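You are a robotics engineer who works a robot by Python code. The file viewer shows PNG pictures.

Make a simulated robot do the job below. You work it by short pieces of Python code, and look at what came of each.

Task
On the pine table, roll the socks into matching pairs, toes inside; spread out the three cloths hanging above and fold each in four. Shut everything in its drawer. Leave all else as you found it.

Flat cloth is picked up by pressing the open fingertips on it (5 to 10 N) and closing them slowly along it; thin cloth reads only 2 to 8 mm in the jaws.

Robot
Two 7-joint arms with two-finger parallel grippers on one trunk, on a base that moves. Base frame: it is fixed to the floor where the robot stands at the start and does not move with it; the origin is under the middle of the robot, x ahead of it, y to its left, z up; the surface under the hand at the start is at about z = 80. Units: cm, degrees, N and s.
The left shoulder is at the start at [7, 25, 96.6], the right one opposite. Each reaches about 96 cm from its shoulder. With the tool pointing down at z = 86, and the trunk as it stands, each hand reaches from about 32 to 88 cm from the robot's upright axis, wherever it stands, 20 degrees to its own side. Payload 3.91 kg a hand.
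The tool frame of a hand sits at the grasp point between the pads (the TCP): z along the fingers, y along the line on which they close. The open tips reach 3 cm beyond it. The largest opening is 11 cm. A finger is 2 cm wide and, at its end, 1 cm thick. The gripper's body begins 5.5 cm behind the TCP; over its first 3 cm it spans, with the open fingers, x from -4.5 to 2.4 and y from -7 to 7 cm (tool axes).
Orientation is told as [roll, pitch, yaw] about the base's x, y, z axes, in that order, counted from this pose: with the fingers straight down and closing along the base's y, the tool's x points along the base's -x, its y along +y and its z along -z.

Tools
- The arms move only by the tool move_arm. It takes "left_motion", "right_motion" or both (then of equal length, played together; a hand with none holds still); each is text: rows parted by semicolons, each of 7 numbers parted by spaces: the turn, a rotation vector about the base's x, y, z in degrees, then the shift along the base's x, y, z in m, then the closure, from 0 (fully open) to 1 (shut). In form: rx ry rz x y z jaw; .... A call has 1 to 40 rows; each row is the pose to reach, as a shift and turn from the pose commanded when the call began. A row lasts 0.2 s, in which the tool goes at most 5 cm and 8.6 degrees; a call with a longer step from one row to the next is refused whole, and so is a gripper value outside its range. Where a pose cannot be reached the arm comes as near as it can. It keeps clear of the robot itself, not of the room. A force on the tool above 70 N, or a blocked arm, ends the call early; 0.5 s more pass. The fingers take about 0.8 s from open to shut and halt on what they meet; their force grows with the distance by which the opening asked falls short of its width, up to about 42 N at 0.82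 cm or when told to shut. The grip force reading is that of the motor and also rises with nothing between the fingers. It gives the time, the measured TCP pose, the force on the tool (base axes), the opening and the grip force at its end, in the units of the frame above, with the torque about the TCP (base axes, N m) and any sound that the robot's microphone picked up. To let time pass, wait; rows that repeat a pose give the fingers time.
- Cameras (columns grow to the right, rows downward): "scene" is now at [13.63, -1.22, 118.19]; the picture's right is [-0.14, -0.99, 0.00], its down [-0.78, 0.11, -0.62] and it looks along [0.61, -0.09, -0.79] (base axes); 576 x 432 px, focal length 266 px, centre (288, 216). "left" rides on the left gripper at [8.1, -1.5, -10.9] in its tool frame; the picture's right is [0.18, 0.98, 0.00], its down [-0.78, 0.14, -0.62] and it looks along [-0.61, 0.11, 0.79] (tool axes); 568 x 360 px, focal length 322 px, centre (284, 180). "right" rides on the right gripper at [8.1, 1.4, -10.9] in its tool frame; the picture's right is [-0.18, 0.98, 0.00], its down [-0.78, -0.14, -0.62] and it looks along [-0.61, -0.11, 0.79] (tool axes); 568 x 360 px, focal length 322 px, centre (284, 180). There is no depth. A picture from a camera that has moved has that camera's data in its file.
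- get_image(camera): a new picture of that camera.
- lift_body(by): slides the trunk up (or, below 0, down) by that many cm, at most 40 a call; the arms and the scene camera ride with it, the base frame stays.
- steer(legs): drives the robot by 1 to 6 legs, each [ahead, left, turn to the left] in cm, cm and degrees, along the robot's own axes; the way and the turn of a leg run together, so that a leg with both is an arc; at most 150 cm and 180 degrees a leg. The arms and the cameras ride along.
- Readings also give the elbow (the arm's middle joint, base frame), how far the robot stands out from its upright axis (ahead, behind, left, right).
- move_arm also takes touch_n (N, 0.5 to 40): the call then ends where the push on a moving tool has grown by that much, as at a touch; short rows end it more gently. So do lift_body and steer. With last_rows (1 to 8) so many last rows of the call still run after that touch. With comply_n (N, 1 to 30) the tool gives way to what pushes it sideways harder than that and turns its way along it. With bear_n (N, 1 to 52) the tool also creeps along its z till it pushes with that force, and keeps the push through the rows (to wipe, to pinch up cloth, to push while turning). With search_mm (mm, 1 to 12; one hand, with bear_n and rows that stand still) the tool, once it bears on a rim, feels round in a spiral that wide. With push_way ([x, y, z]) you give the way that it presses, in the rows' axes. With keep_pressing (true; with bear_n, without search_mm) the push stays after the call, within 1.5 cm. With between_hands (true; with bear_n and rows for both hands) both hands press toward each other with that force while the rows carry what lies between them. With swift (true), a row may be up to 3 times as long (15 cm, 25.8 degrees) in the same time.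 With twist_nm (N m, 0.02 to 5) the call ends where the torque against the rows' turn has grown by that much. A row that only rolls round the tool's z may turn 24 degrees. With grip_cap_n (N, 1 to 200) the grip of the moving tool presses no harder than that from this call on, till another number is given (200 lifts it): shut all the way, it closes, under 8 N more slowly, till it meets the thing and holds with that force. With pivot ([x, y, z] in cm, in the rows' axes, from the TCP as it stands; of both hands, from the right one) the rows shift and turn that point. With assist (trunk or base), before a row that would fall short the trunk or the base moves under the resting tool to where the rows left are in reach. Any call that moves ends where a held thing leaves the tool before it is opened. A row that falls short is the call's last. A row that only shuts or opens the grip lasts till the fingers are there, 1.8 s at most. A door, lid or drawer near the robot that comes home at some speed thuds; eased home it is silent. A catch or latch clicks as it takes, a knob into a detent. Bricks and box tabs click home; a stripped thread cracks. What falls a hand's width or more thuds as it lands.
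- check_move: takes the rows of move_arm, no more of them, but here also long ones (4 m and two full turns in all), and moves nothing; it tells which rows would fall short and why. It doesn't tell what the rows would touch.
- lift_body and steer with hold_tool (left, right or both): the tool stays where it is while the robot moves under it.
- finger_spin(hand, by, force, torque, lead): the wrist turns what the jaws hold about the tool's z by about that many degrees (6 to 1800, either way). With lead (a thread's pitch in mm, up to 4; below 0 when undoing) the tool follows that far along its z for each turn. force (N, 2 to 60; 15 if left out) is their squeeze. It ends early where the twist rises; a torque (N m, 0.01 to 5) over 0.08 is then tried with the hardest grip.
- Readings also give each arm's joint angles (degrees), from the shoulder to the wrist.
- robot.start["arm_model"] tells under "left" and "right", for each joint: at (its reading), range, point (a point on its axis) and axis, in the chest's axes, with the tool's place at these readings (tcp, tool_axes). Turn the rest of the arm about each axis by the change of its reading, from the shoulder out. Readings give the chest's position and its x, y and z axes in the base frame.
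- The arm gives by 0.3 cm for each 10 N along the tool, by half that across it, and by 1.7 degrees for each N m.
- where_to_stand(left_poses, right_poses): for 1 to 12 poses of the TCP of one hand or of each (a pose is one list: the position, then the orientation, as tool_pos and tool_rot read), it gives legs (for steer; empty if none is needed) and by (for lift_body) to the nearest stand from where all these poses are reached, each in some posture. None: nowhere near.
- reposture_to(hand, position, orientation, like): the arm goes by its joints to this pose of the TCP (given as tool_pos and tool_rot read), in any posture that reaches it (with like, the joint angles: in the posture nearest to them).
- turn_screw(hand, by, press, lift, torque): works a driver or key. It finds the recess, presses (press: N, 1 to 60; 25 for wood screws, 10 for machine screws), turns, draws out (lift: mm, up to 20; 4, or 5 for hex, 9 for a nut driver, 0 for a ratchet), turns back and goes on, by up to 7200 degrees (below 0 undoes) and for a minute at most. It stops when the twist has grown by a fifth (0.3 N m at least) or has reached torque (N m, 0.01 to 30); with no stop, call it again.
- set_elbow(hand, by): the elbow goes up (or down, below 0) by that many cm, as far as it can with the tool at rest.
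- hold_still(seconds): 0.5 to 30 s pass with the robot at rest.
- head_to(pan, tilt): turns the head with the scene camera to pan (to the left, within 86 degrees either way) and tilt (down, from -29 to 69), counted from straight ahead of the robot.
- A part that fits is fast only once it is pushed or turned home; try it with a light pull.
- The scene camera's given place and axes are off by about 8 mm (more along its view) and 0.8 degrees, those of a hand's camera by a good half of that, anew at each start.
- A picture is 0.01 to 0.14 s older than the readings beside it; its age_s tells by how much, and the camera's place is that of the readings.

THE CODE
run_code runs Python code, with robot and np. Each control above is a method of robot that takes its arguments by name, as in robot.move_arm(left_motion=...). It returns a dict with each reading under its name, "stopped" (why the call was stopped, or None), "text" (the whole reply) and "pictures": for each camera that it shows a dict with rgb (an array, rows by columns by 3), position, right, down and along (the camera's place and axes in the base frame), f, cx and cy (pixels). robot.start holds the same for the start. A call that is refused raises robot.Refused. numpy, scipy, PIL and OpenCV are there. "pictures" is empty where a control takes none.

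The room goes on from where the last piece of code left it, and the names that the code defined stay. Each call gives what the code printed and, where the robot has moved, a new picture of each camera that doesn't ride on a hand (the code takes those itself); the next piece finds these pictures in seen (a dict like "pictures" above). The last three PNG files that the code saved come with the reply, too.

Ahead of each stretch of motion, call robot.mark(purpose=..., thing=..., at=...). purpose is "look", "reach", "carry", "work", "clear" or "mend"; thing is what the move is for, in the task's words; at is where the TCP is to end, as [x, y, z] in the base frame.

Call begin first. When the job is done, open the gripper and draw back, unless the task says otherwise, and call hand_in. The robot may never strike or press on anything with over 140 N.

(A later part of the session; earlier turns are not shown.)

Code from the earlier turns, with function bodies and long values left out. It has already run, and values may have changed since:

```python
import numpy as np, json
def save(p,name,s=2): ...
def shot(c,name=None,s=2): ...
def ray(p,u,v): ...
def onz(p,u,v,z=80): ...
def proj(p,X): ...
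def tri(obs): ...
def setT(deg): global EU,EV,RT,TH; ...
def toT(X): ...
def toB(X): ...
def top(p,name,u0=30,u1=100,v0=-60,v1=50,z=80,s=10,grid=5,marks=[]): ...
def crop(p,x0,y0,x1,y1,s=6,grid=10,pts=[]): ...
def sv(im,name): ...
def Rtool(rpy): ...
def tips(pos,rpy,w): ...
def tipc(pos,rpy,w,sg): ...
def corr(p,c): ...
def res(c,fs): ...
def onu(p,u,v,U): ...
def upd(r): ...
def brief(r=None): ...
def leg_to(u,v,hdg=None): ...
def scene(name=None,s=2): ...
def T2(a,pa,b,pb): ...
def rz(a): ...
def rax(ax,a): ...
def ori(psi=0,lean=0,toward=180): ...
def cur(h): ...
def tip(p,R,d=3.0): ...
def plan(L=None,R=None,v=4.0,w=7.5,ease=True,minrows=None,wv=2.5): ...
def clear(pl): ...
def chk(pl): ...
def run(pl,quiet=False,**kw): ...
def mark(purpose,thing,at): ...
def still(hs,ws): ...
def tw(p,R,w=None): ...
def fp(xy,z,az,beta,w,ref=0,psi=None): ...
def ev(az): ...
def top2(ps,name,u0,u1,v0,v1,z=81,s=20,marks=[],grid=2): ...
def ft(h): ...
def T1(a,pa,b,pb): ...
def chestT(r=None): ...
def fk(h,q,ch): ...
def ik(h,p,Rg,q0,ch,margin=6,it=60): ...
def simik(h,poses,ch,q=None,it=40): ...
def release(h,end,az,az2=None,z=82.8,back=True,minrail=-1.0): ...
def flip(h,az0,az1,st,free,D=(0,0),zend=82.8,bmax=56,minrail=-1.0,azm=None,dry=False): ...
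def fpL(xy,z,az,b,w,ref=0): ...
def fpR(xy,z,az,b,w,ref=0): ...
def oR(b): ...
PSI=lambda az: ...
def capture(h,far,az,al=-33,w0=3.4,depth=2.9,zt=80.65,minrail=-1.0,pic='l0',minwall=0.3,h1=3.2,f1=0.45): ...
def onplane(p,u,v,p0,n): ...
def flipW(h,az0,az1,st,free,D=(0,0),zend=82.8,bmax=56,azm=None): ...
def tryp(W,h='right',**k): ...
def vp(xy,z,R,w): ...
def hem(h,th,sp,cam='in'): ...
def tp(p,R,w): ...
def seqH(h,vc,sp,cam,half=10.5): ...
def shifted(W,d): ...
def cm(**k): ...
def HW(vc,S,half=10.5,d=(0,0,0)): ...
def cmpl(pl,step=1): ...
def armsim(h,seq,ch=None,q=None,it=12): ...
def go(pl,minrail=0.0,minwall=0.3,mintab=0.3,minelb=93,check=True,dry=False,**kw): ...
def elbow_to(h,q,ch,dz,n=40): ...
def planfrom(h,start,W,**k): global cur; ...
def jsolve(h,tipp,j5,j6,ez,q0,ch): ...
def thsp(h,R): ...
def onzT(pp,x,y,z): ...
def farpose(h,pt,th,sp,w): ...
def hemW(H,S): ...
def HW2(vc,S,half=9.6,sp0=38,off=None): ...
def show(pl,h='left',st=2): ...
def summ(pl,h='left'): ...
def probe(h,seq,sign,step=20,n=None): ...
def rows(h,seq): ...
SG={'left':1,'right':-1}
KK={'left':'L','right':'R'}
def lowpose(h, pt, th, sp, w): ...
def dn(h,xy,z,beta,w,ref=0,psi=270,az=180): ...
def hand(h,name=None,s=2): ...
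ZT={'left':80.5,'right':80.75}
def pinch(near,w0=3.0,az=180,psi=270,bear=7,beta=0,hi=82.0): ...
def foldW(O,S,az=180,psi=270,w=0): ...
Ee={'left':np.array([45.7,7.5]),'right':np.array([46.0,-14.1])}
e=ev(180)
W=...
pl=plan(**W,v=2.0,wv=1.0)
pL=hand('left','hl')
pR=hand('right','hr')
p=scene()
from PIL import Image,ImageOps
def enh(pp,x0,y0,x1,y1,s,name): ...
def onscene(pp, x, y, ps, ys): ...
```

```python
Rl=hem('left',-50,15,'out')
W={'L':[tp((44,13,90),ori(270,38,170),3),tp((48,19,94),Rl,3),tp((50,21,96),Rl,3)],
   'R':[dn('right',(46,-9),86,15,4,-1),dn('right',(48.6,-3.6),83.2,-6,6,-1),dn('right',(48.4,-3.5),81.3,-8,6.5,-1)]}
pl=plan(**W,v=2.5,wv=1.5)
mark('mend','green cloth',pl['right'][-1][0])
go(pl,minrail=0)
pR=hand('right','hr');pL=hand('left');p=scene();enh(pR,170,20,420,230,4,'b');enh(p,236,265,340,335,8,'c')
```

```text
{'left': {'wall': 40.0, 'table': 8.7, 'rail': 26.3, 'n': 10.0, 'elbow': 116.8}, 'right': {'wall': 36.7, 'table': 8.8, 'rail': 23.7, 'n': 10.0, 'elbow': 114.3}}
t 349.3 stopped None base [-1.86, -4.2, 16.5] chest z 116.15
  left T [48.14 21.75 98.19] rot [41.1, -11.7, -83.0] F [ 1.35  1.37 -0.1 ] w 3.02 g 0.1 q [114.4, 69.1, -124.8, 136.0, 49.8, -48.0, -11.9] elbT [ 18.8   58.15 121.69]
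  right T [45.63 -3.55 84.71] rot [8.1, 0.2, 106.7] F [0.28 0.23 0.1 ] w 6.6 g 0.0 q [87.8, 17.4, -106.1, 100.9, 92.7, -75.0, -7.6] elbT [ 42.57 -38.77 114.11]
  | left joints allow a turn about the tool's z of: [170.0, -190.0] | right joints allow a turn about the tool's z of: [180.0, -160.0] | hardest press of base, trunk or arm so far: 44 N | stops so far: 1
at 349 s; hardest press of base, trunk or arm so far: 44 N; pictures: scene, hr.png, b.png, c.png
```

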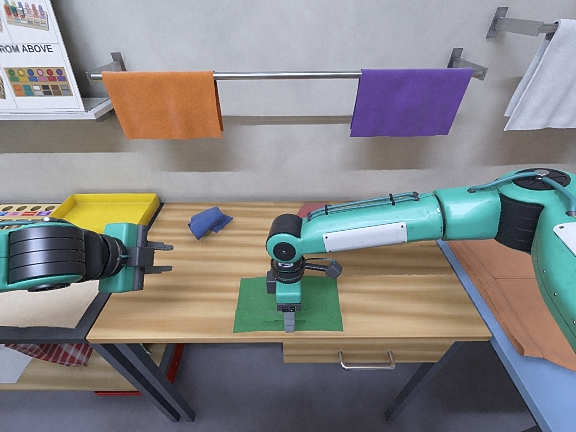

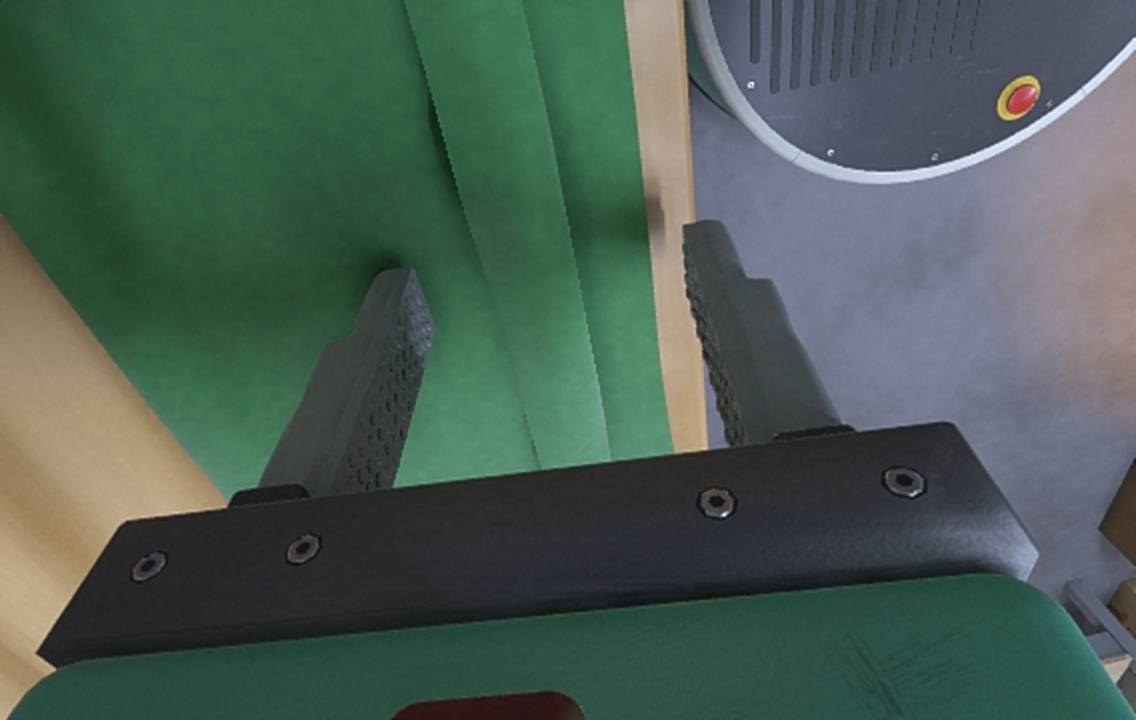

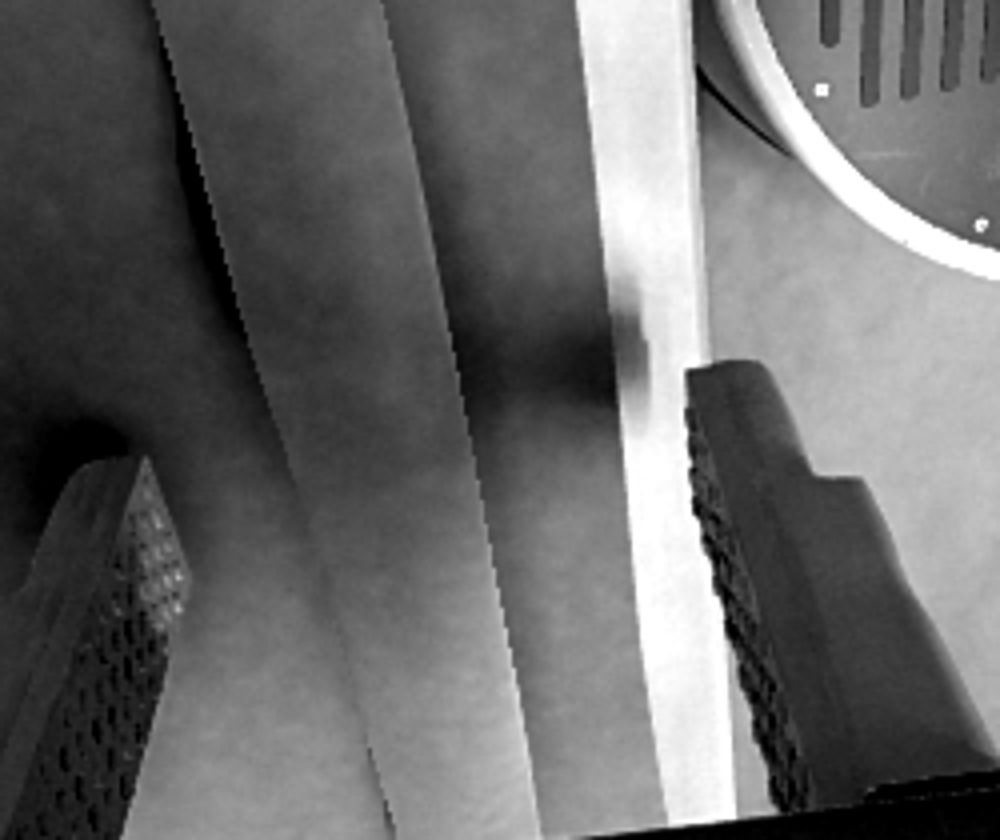

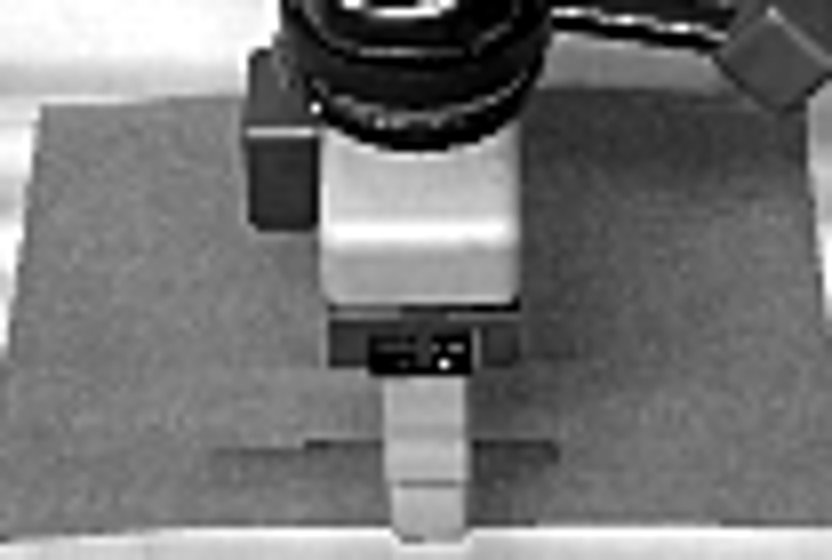

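```python
print(onzT(pR,478,240,81.0),onzT(pR,575,260,81.0))
W=[dn('right',(47.8,-3.9),80.95,-10,6.5,-1),dn('right',(46.5,-3.9),80.95,-11,6.5,-1),dn('right',(46.0,-3.9),81.5,-12,6.5,-1)]
go(plan(R=W,v=0.8),minrail=0)
pR=hand('right','hr');p=scene();enh(p,226,265,350,340,8,'c')
```

```text
[46.78 -4.79 81.  ] [44.52 -3.64 81.  ]
{'right': {'wall': 36.6, 'table': 8.6, 'rail': 23.7, 'n': 5.0, 'elbow': 113.6}}
t 350.6 stopped None base [-1.86, -4.2, 16.5] chest z 116.15
  left T [48.13 21.77 98.19] rot [41.1, -11.8, -82.9] F [1.23 1.3  0.  ] w 3.02 g 0.1 q [114.4, 69.1, -124.8, 136.0, 49.9, -48.0, -11.9] elbT [ 18.8   58.15 121.69]
  right T [43.45 -3.87 85.13] rot [12.0, -0.1, 106.8] F [ 0.59  0.24 -0.1 ] w 6.6 g 0.1 q [87.0, 18.4, -105.1, 102.9, 95.7, -76.1, -7.4] elbT [ 42.37 -39.45 113.69]
  | right joints allow a turn about the tool's z of: [180.0, -160.0] | hardest press of base, trunk or arm so far: 44 N | stops so far: 1
at 351 s; hardest press of base, trunk or arm so far: 44 N; pictures: scene, hr.png, c.png
```

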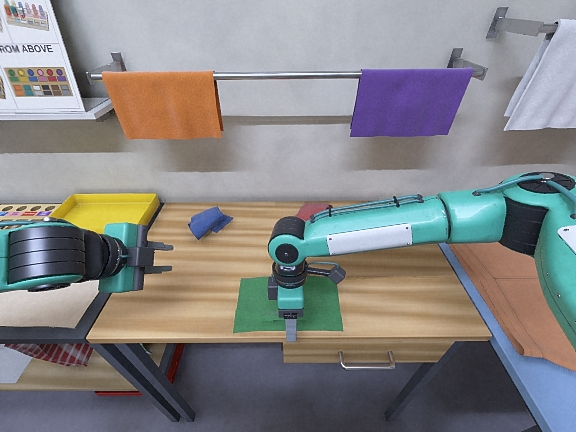

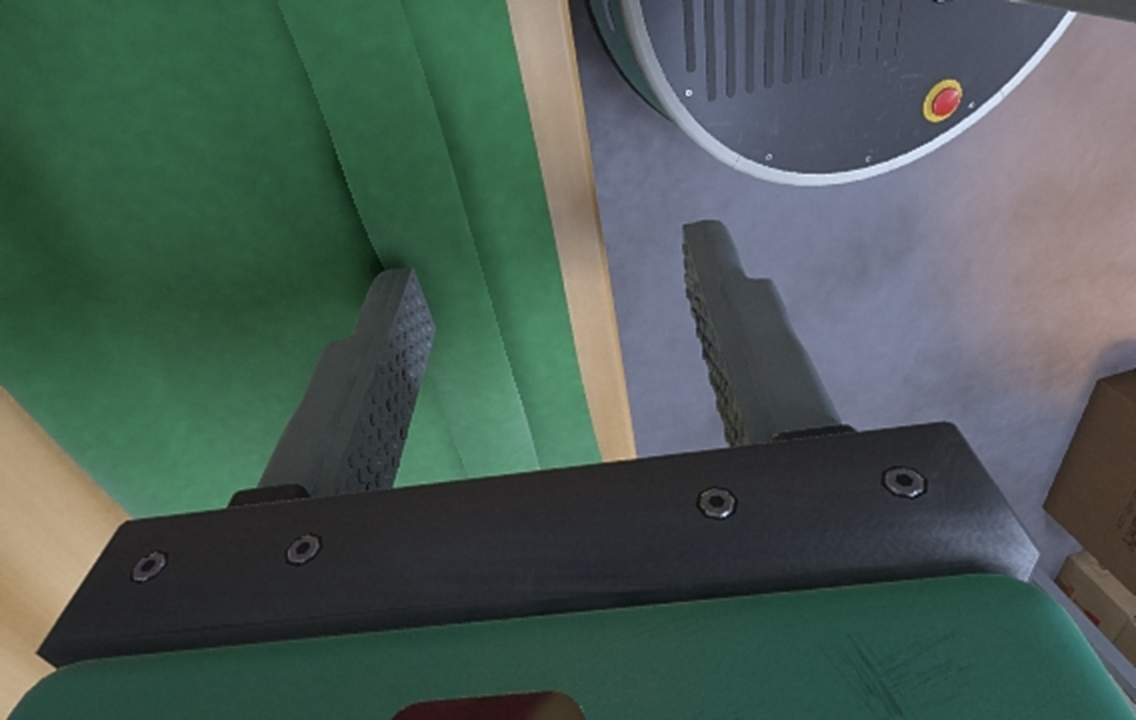

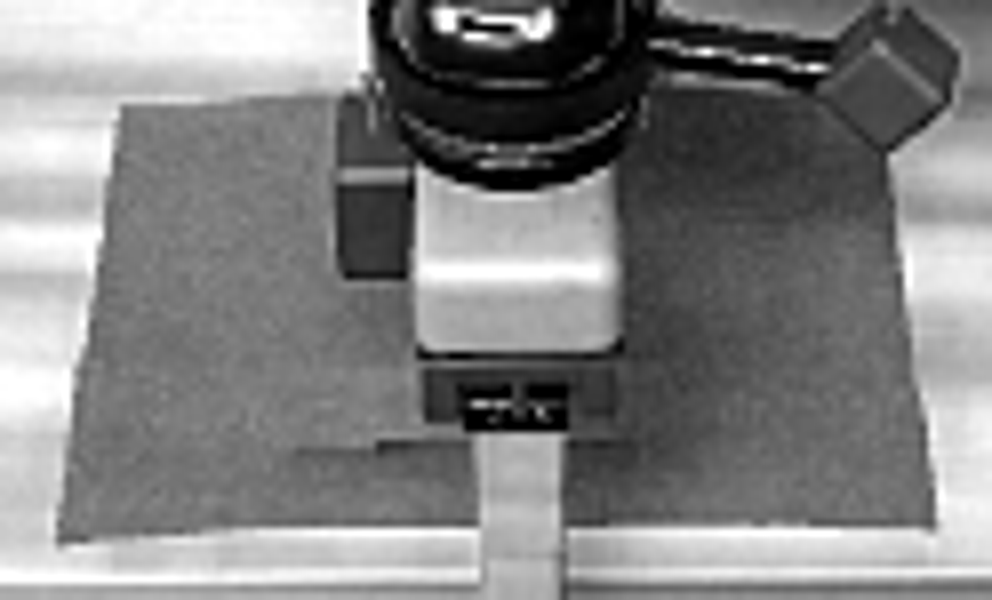

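```python
h='right'
def dv(h,xy,z,beta,w,ref=0,az=270,psi=360): return fp(xy,z,az,beta,w,ref,psi=SG[h]*psi)
W=[tp((46,-3.8,84),ori(-290,0,0),6.5),tp((53.8,-3.7,83),ori(-355,0,0),7.5),dv(h,(54,-3.7),80.85,0,8)]
pl=plan(R=W,v=2.5,w=8.2);mark('mend','green cloth',(44.5,-3.7,83.7));go(pl,minrail=0)
pl=plan(R=[dv(h,(54,-3.7),80.85,0,8),dv(h,(44.6,-3.7),80.85,0,8)],v=1.3,minrows=[2,1])
run(pl,bear_n=3);print(ft(h))
pR=hand('right','hr');p=scene();sv(crop(p,216,265,366,385,7),'c')
```

```text
{'right': {'wall': 31.0, 'table': 9.3, 'rail': 18.1, 'n': 13.0, 'elbow': 113.8}}
t 353.7 stopped None base [-1.86, -4.2, 16.5] chest z 116.28
  left T [48.13 21.77 98.18] rot [41.1, -11.8, -82.9] F [ 0.72  1.35 -0.2 ] w 3.02 g 0.0 q [114.2, 69.0, -124.8, 136.0, 49.5, -47.9, -11.7] elbT [ 18.81  58.16 121.8 ]
  right T [54.04 -3.64 83.82] rot [-0.1, -0.1, 16.4] F [0.9  0.57 0.2 ] w 8.0 g 0.1 q [87.2, 15.5, -106.1, 90.3, 86.7, -73.2, 75.9] elbT [ 42.85 -37.5  113.8 ]
  | right joints allow a turn about the tool's z of: [100.0, -240.0] | hardest press of base, trunk or arm so far: 44 N | stops so far: 1
t 356.4 stopped None base [-1.86, -4.2, 16.5] chest z 116.28
  left T [48.13 21.77 98.18] rot [41.1, -11.8, -82.9] F [ 0.72  1.35 -0.3 ] w 3.02 g 0.0 q [114.1, 69.0, -124.8, 135.9, 49.5, -47.9, -11.7] elbT [ 18.81  58.16 121.8 ]
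  right T [44.58 -3.75 83.45] rot [0.0, -0.1, 16.5] F [1.86 0.28 2.9 ] w 8.0 g 0.1 q [86.3, 18.2, -106.9, 106.6, 80.9, -73.8, 90.5] elbT [ 42.38 -39.33 113.31]
  | right joints allow a turn about the tool's z of: [80.0, -260.0] | hardest press of base, trunk or arm so far: 44 N | stops so far: 1
[44.59 -3.75 80.45]
at 357 s; hardest press of base, trunk or arm so far: 44 N; pictures: scene, hr.png, c.png
```

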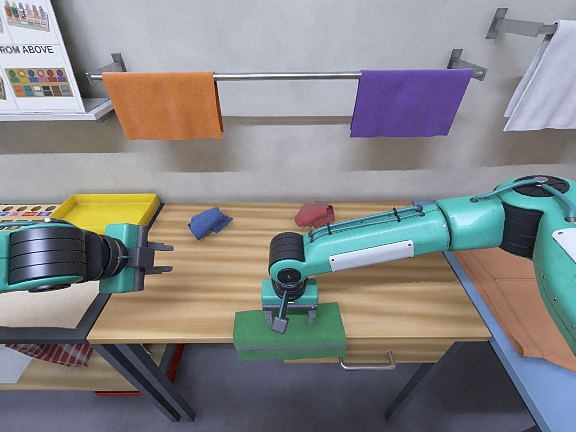

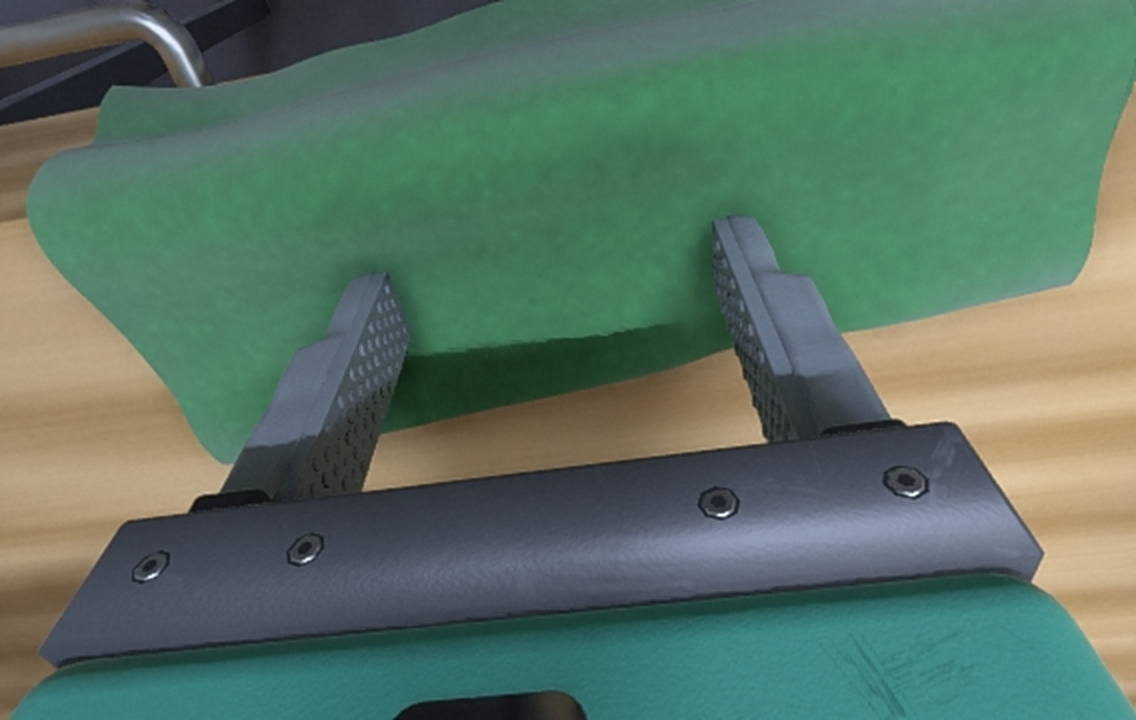

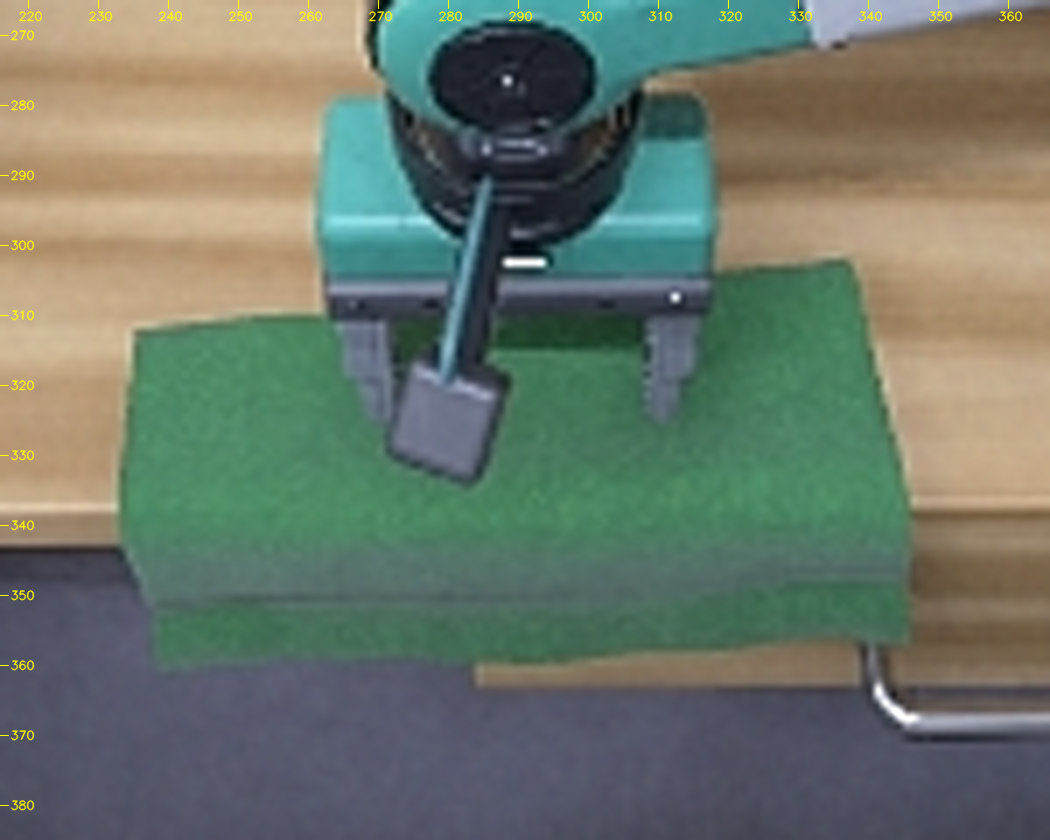

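```python
def avg(c,n=6):
    ps=[(scene() if c=='scene' else hand(c)) for i in range(n)];q=dict(ps[0]);q['rgb']=np.mean([x['rgb'].astype(float) for x in ps],0).astype('uint8');return q
pa=avg('scene');pb=avg('right',4)
sv(crop(pa,226,325,356,370,9),'a');sv(crop(pb,0,0,200,130,6),'b');sv(crop(pb,368,0,568,130,6),'c')
```

```text
at 358 s; hardest press of base, trunk or arm so far: 44 N; pictures: a.png, b.png, c.png
```

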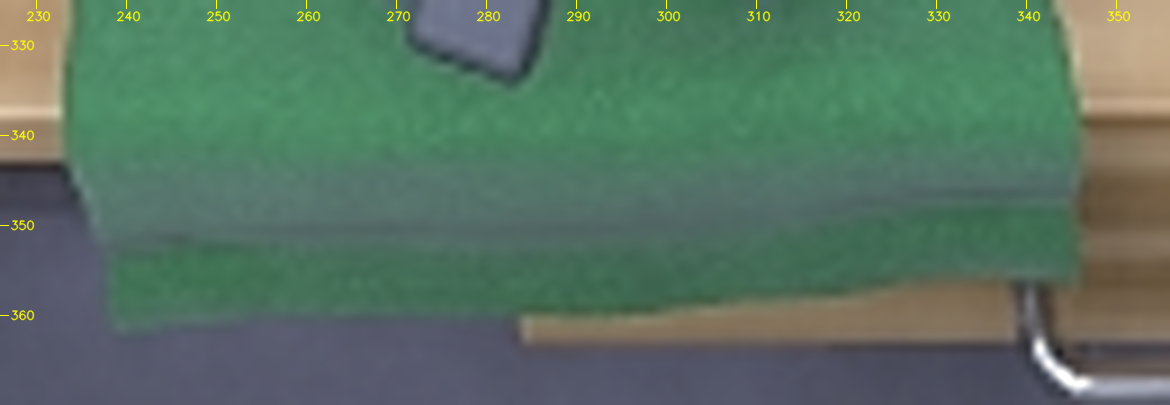

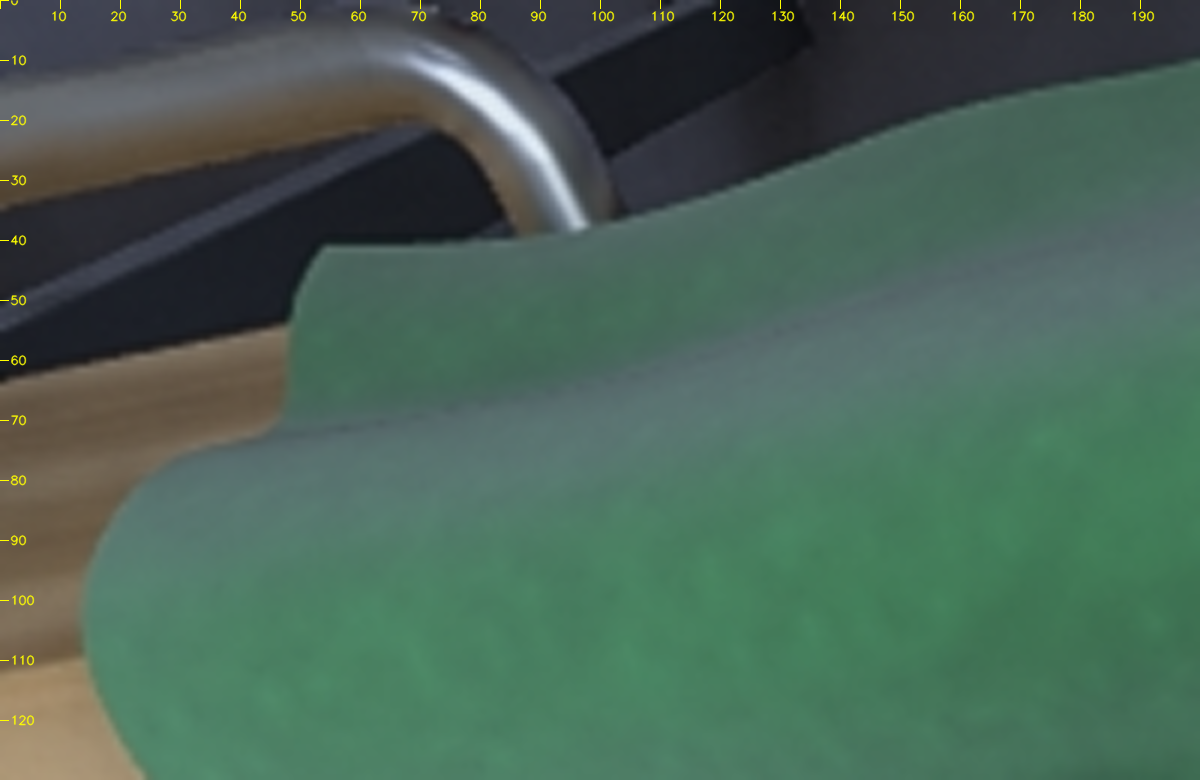

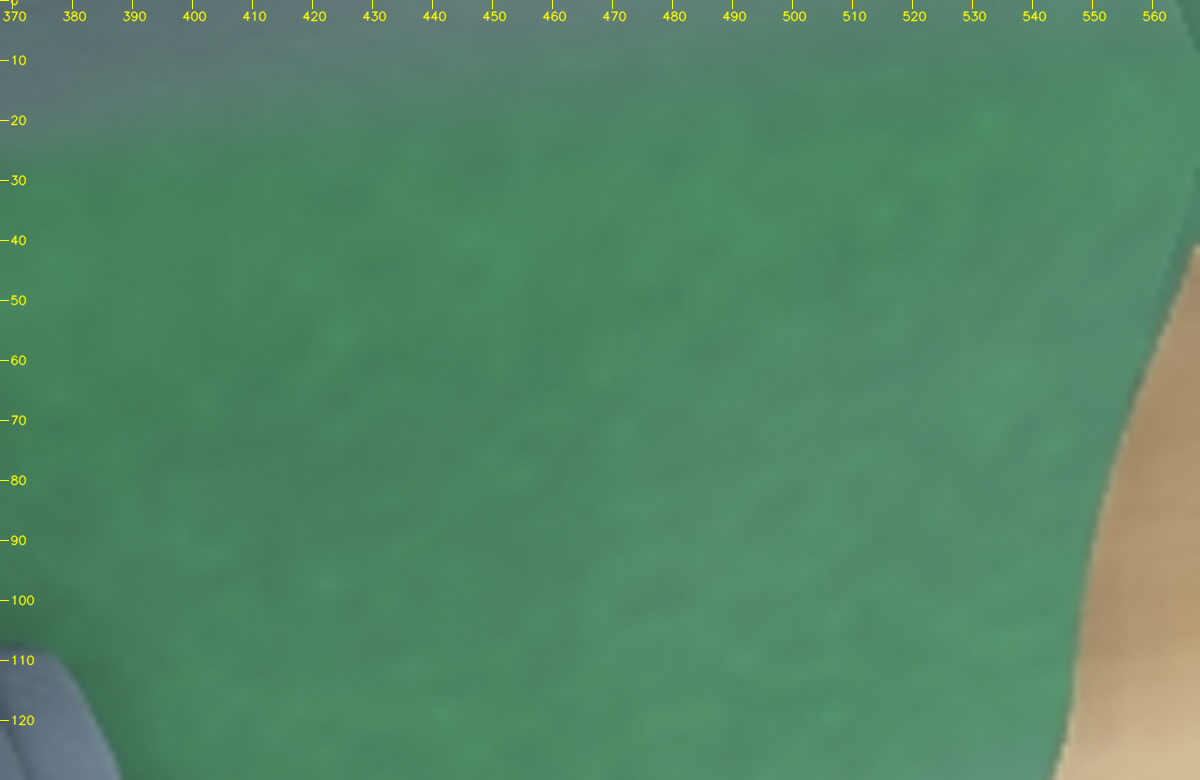

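```python
z0=ft(h)[2]
pl=plan(R=[tp((55.6,-3.7,z0),ori(0.8,0,0),8)],v=1.2)
run(pl,bear_n=3);print(ft(h))
pR=hand('right','hr');p=scene();sv(crop(p,216,245,366,365,7),'c')
```

```text
t 360.5 stopped None base [-1.86, -4.2, 16.5] chest z 116.28
  left T [48.12 21.76 98.19] rot [41.1, -11.7, -82.9] F [ 0.81  1.32 -0.3 ] w 3.02 g 0.2 q [114.1, 69.0, -124.8, 135.9, 49.5, -47.9, -11.7] elbT [ 18.81  58.16 121.8 ]
  right T [55.52 -3.76 83.5 ] rot [0.4, 0.3, 17.7] F [-0.7   0.11  3.3 ] w 8.0 g 0.0 q [84.9, 15.6, -103.4, 87.1, 85.9, -74.7, 71.6] elbT [ 42.72 -37.49 112.41]
  | right joints allow a turn about the tool's z of: [100.0, -240.0] | hardest press of base, trunk or arm so far: 44 N | stops so far: 1
[55.5  -3.74 80.5 ]
at 361 s; hardest press of base, trunk or arm so far: 44 N; pictures: scene, hr.png, c.png
```

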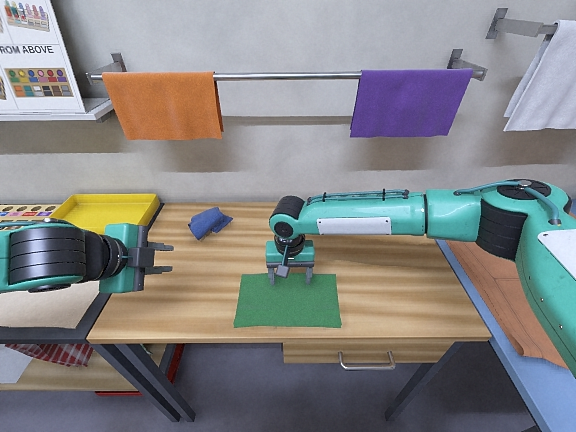

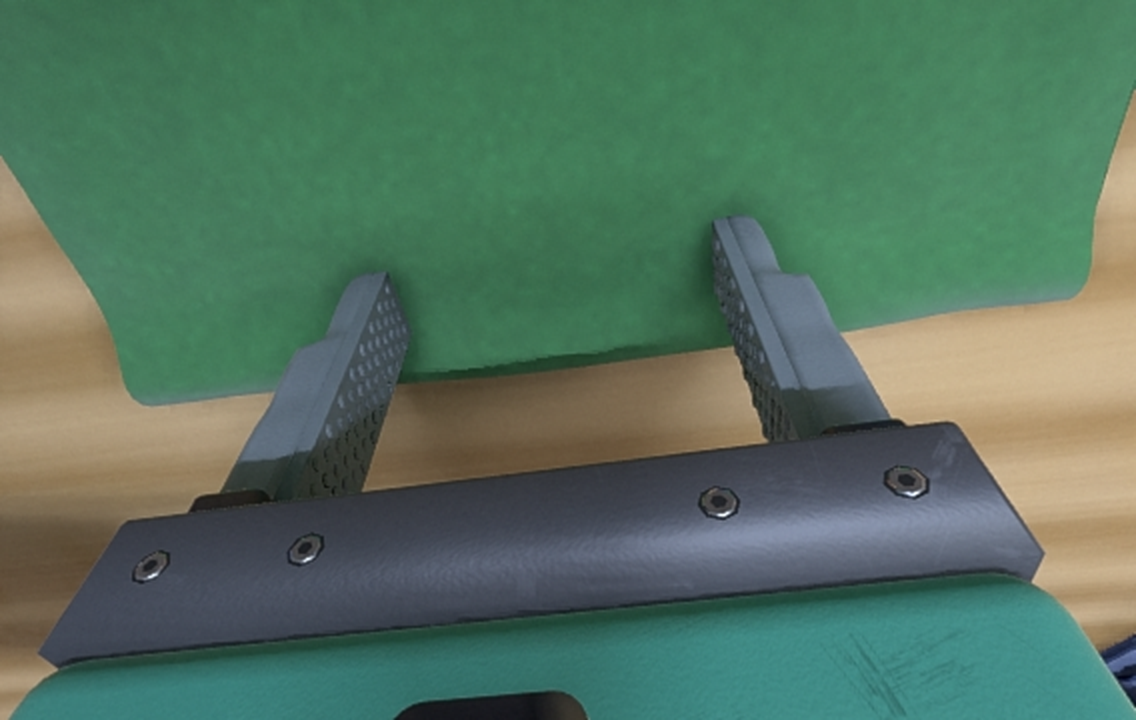

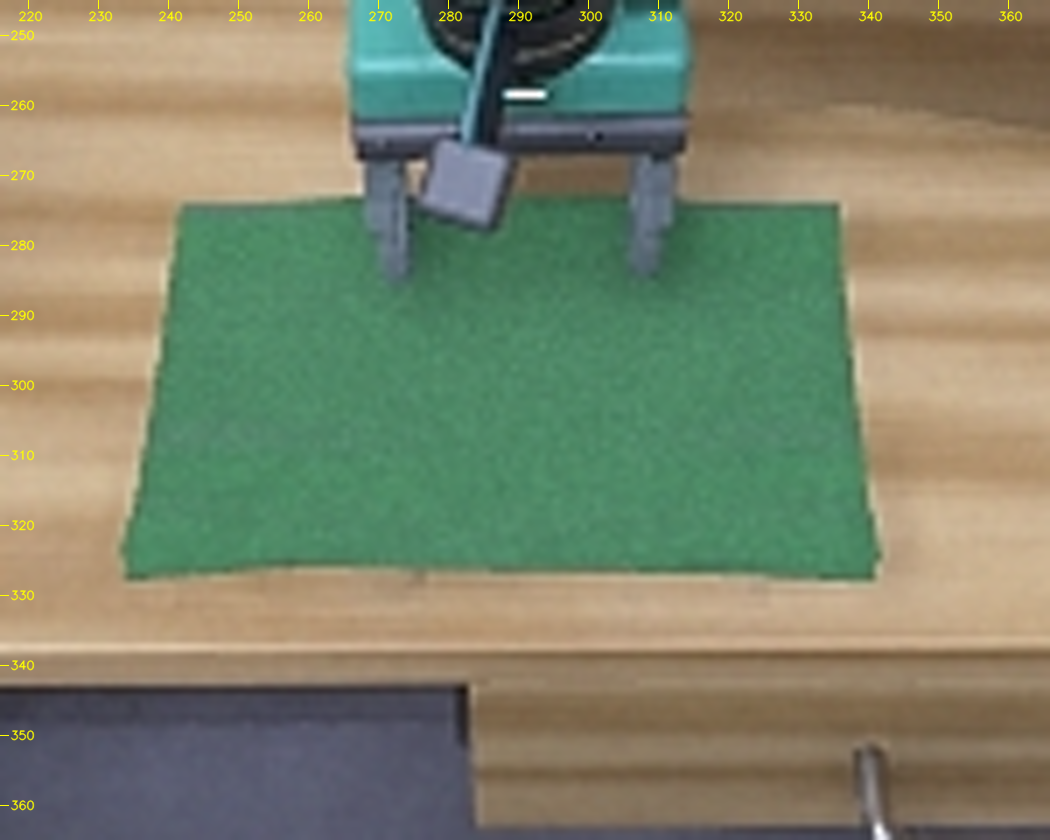

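```python
C=[toT(onz(p,x,y,80.4)) for x,y in [(241.7,274.2),(335.7,274.2),(233.8,327.8),(341.2,327.8),(233.3,324),(341.8,324.3)]]
for c_ in C: print(np.round(c_,2))
print(onzT(pR,135,402,81),onzT(pR,1085,293,81))
cc=np.mean(C[:4],0);print(cc)
```

```text
[58.17  8.73 80.4 ]
[ 57.96 -16.5   80.4 ]
[43.2   8.54 80.4 ]
[ 43.05 -15.65  80.4 ]
[44.11  8.79 80.4 ]
[ 43.88 -15.91  80.4 ]
[ 57.09 -15.72  81.  ] [57.69  8.94 81.  ]
[50.6  -3.72 80.4 ]
at 361 s; hardest press of base, trunk or arm so far: 44 N; pictures: none, as the robot has not moved
```

```python
c0=np.array([50.6,-3.6]);w0=4.2
mark('reach','green cloth middle',(50.6,-3.6,83.7))
go(plan(R=[dv(h,(54.8,-3.7),82.2,0,7),dv(h,(51.2,-3.6),82.2,0,w0),dv(h,c0,80.75,0,w0)],v=2,wv=1.8),minrail=0,quiet=True)
mark('work','green cloth',(50.6,-5.4,96))
nr=c0+ev(270)*w0/2
run({h:[dv(h,nr,80.75,0,w,1) for w in list(np.arange(w0,0.7,-0.45))+[0,0]]},bear_n=7)
pR=hand('right','hr')
o=ft(h)[:2].copy()
go(plan(R=[dv(h,o,86,0,0),dv(h,o,93.2,8,0)],v=2.5),minrail=0)
p=scene();sv(crop(p,216,225,366,345,7),'c');pR2=hand('right','hr2')
```

```text
{'right': {'wall': 29.7, 'table': 9.2, 'rail': 16.9, 'n': 5.0, 'elbow': 112.7}}
t 364.1 stopped None base [-1.86, -4.2, 16.5] chest z 116.09
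  left T [48.11 21.75 98.14] rot [41.1, -11.8, -83.0] F [ 1.22  1.62 -0.6 ] w 3.02 g 0.0 q [114.3, 69.0, -124.8, 135.9, 49.9, -48.0, -11.9] elbT [ 18.82  58.16 121.61]
  right T [50.63 -5.34 83.44] rot [0.1, -0.2, 16.7] F [1.39 2.19 6.5 ] w 0.25 g 4.8 q [85.5, 19.6, -104.6, 98.1, 83.0, -74.6, 80.0] elbT [ 42.02 -40.17 112.62]
  | right joints allow a turn about the tool's z of: [90.0, -250.0] | hardest press of base, trunk or arm so far: 44 N | stops so far: 1
{'right': {'wall': 34.4, 'table': 10.1, 'rail': 20.7, 'n': 7.0, 'elbow': 113.2}}
t 365.9 stopped None base [-1.87, -4.2, 16.5] chest z 116.0
  left T [48.12 21.76 98.14] rot [41.1, -11.8, -82.9] F [ 1.59  1.82 -0.3 ] w 3.02 g 0.1 q [114.5, 69.1, -124.8, 136.0, 50.0, -48.0, -12.0] elbT [ 18.71  58.19 121.51]
  right T [50.6  -5.83 95.84] rot [7.7, 0.1, 16.8] F [0.59 0.24 0.2 ] w 0.25 g 4.8 q [92.8, 25.7, -95.1, 104.1, 93.0, -78.0, 77.9] elbT [ 40.72 -44.16 117.7 ]
  | right joints allow a turn about the tool's z of: [90.0, -250.0] | hardest press of base, trunk or arm so far: 44 N | stops so far: 1
at 366 s; hardest press of base, trunk or arm so far: 44 N; pictures: scene, hr.png, c.png, hr2.png
```

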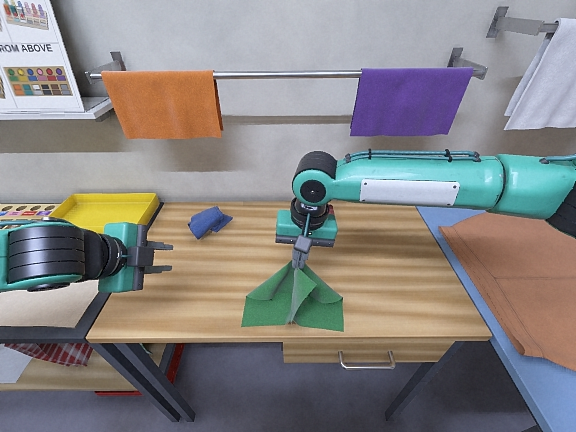

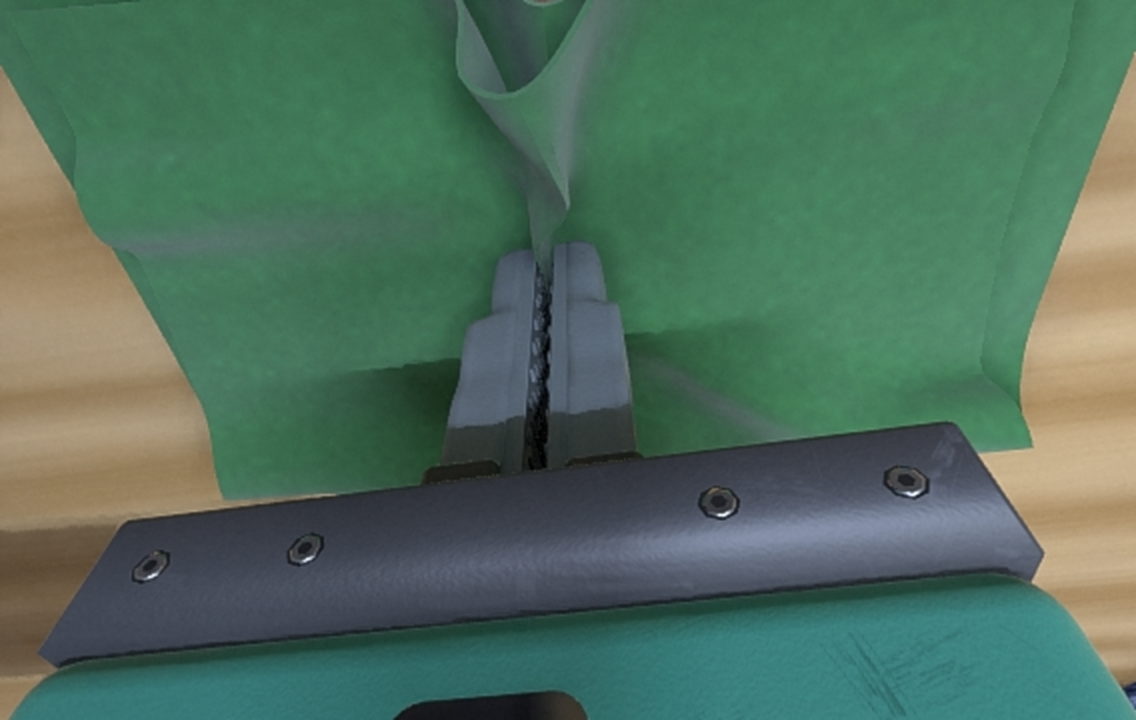

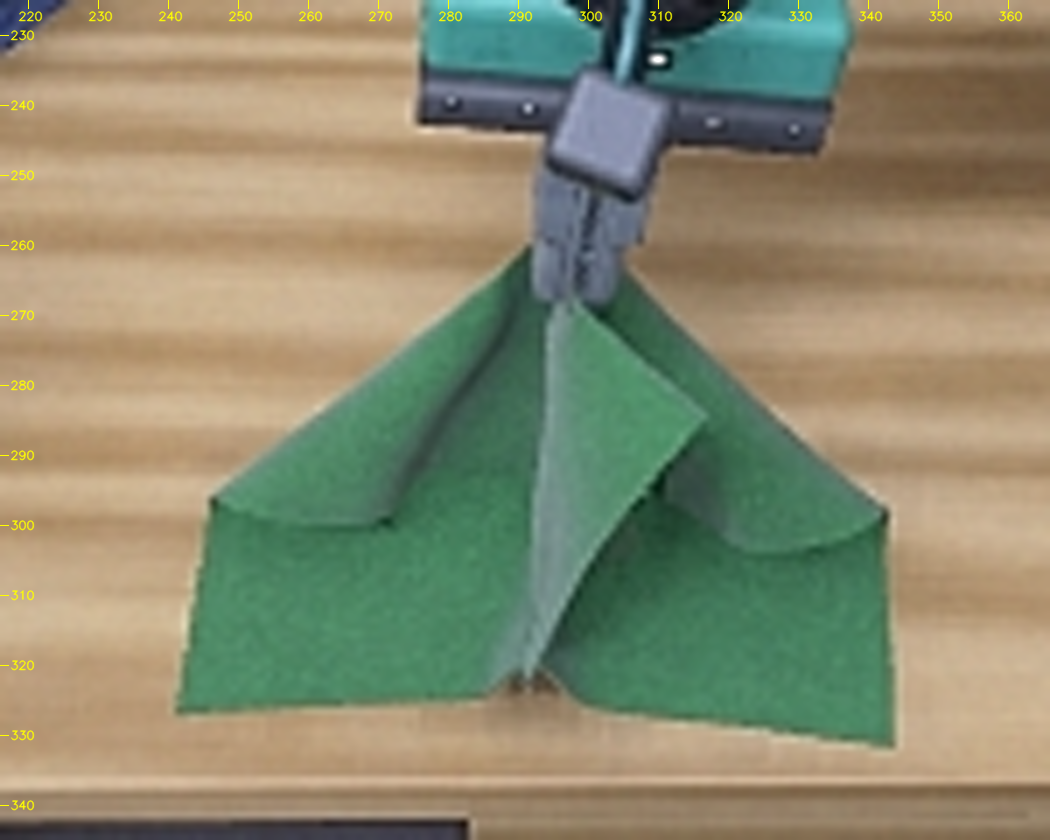

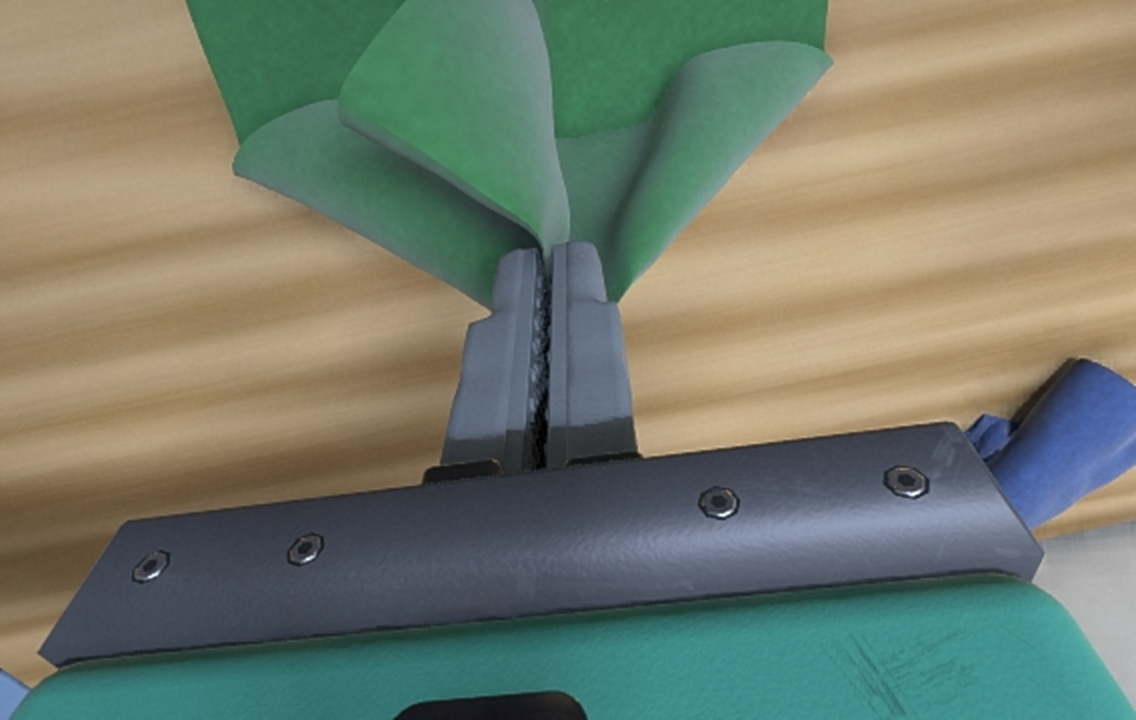

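```python
cl=toT(onz(p,241,327,80.2));cr=toT(onz(p,344,332,80.2));print(cl,cr)
W={'R':[dv('right',(56,-5.4),89.5,0,0),dv('right',(60,-5.4),85.5,0,0),dv('right',(60.5,-5.4),85.8,0,3),tp((53,-11,89),ori(-315,0,0),3),dn('right',(46.5,-14.2),84,0,3,-1)],
   'L':[tp((49,19,94),hem('left',-58,12,'out'),3),tp((48,17,92),hem('left',-66,9,'out'),3),tp((47,15,90),hem('left',-72,6,'out'),3),tp((46,10,87),hem('left',-82,3,'out'),3),dn('left',(47.3,5),84,0,3,-1)]}
pl=plan(**W,v=2.5,w=8,wv=1.2)
mark('mend','green cloth',pl['right'][-1][0])
go(pl,minrail=0)
pL=hand('left','hl');pR=hand('right','hr');p=scene();sv(crop(p,216,225,366,345,7),'c')
```

```text
[43.35  6.9  80.2 ] [ 42.05 -16.12  80.2 ]
{'left': {'wall': 37.7, 'table': 12.5, 'rail': 25.8, 'n': 20.0, 'elbow': 121.9}, 'right': {'wall': 24.5, 'table': 12.5, 'rail': 11.0, 'n': 20.0, 'elbow': 114.5}}
t 371.4 stopped None base [-1.86, -4.2, 16.5] chest z 116.18
  left T [45.8   5.   87.03] rot [0.0, 0.0, -73.6] F [0.56 0.46 0.2 ] w 3.02 g 0.0 q [102.1, 26.5, -120.0, 113.5, 90.3, -63.3, -6.2] elbT [ 39.8   37.65 122.9 ]
  right T [ 45.11 -14.2   86.96] rot [0.2, -0.3, 106.5] F [0.62 0.34 0.2 ] w 3.0 g 0.0 q [88.8, 34.4, -104.7, 115.7, 82.3, -76.4, -7.4] elbT [ 37.97 -49.59 114.99]
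  | left joints allow a turn about the tool's z of: [160.0, -180.0] | right joints allow a turn about the tool's z of: [180.0, -160.0] | hardest press of base, trunk or arm so far: 44 N | stops so far: 1
at 371 s; hardest press of base, trunk or arm so far: 44 N; pictures: scene, hl.png, hr.png, c.png
```

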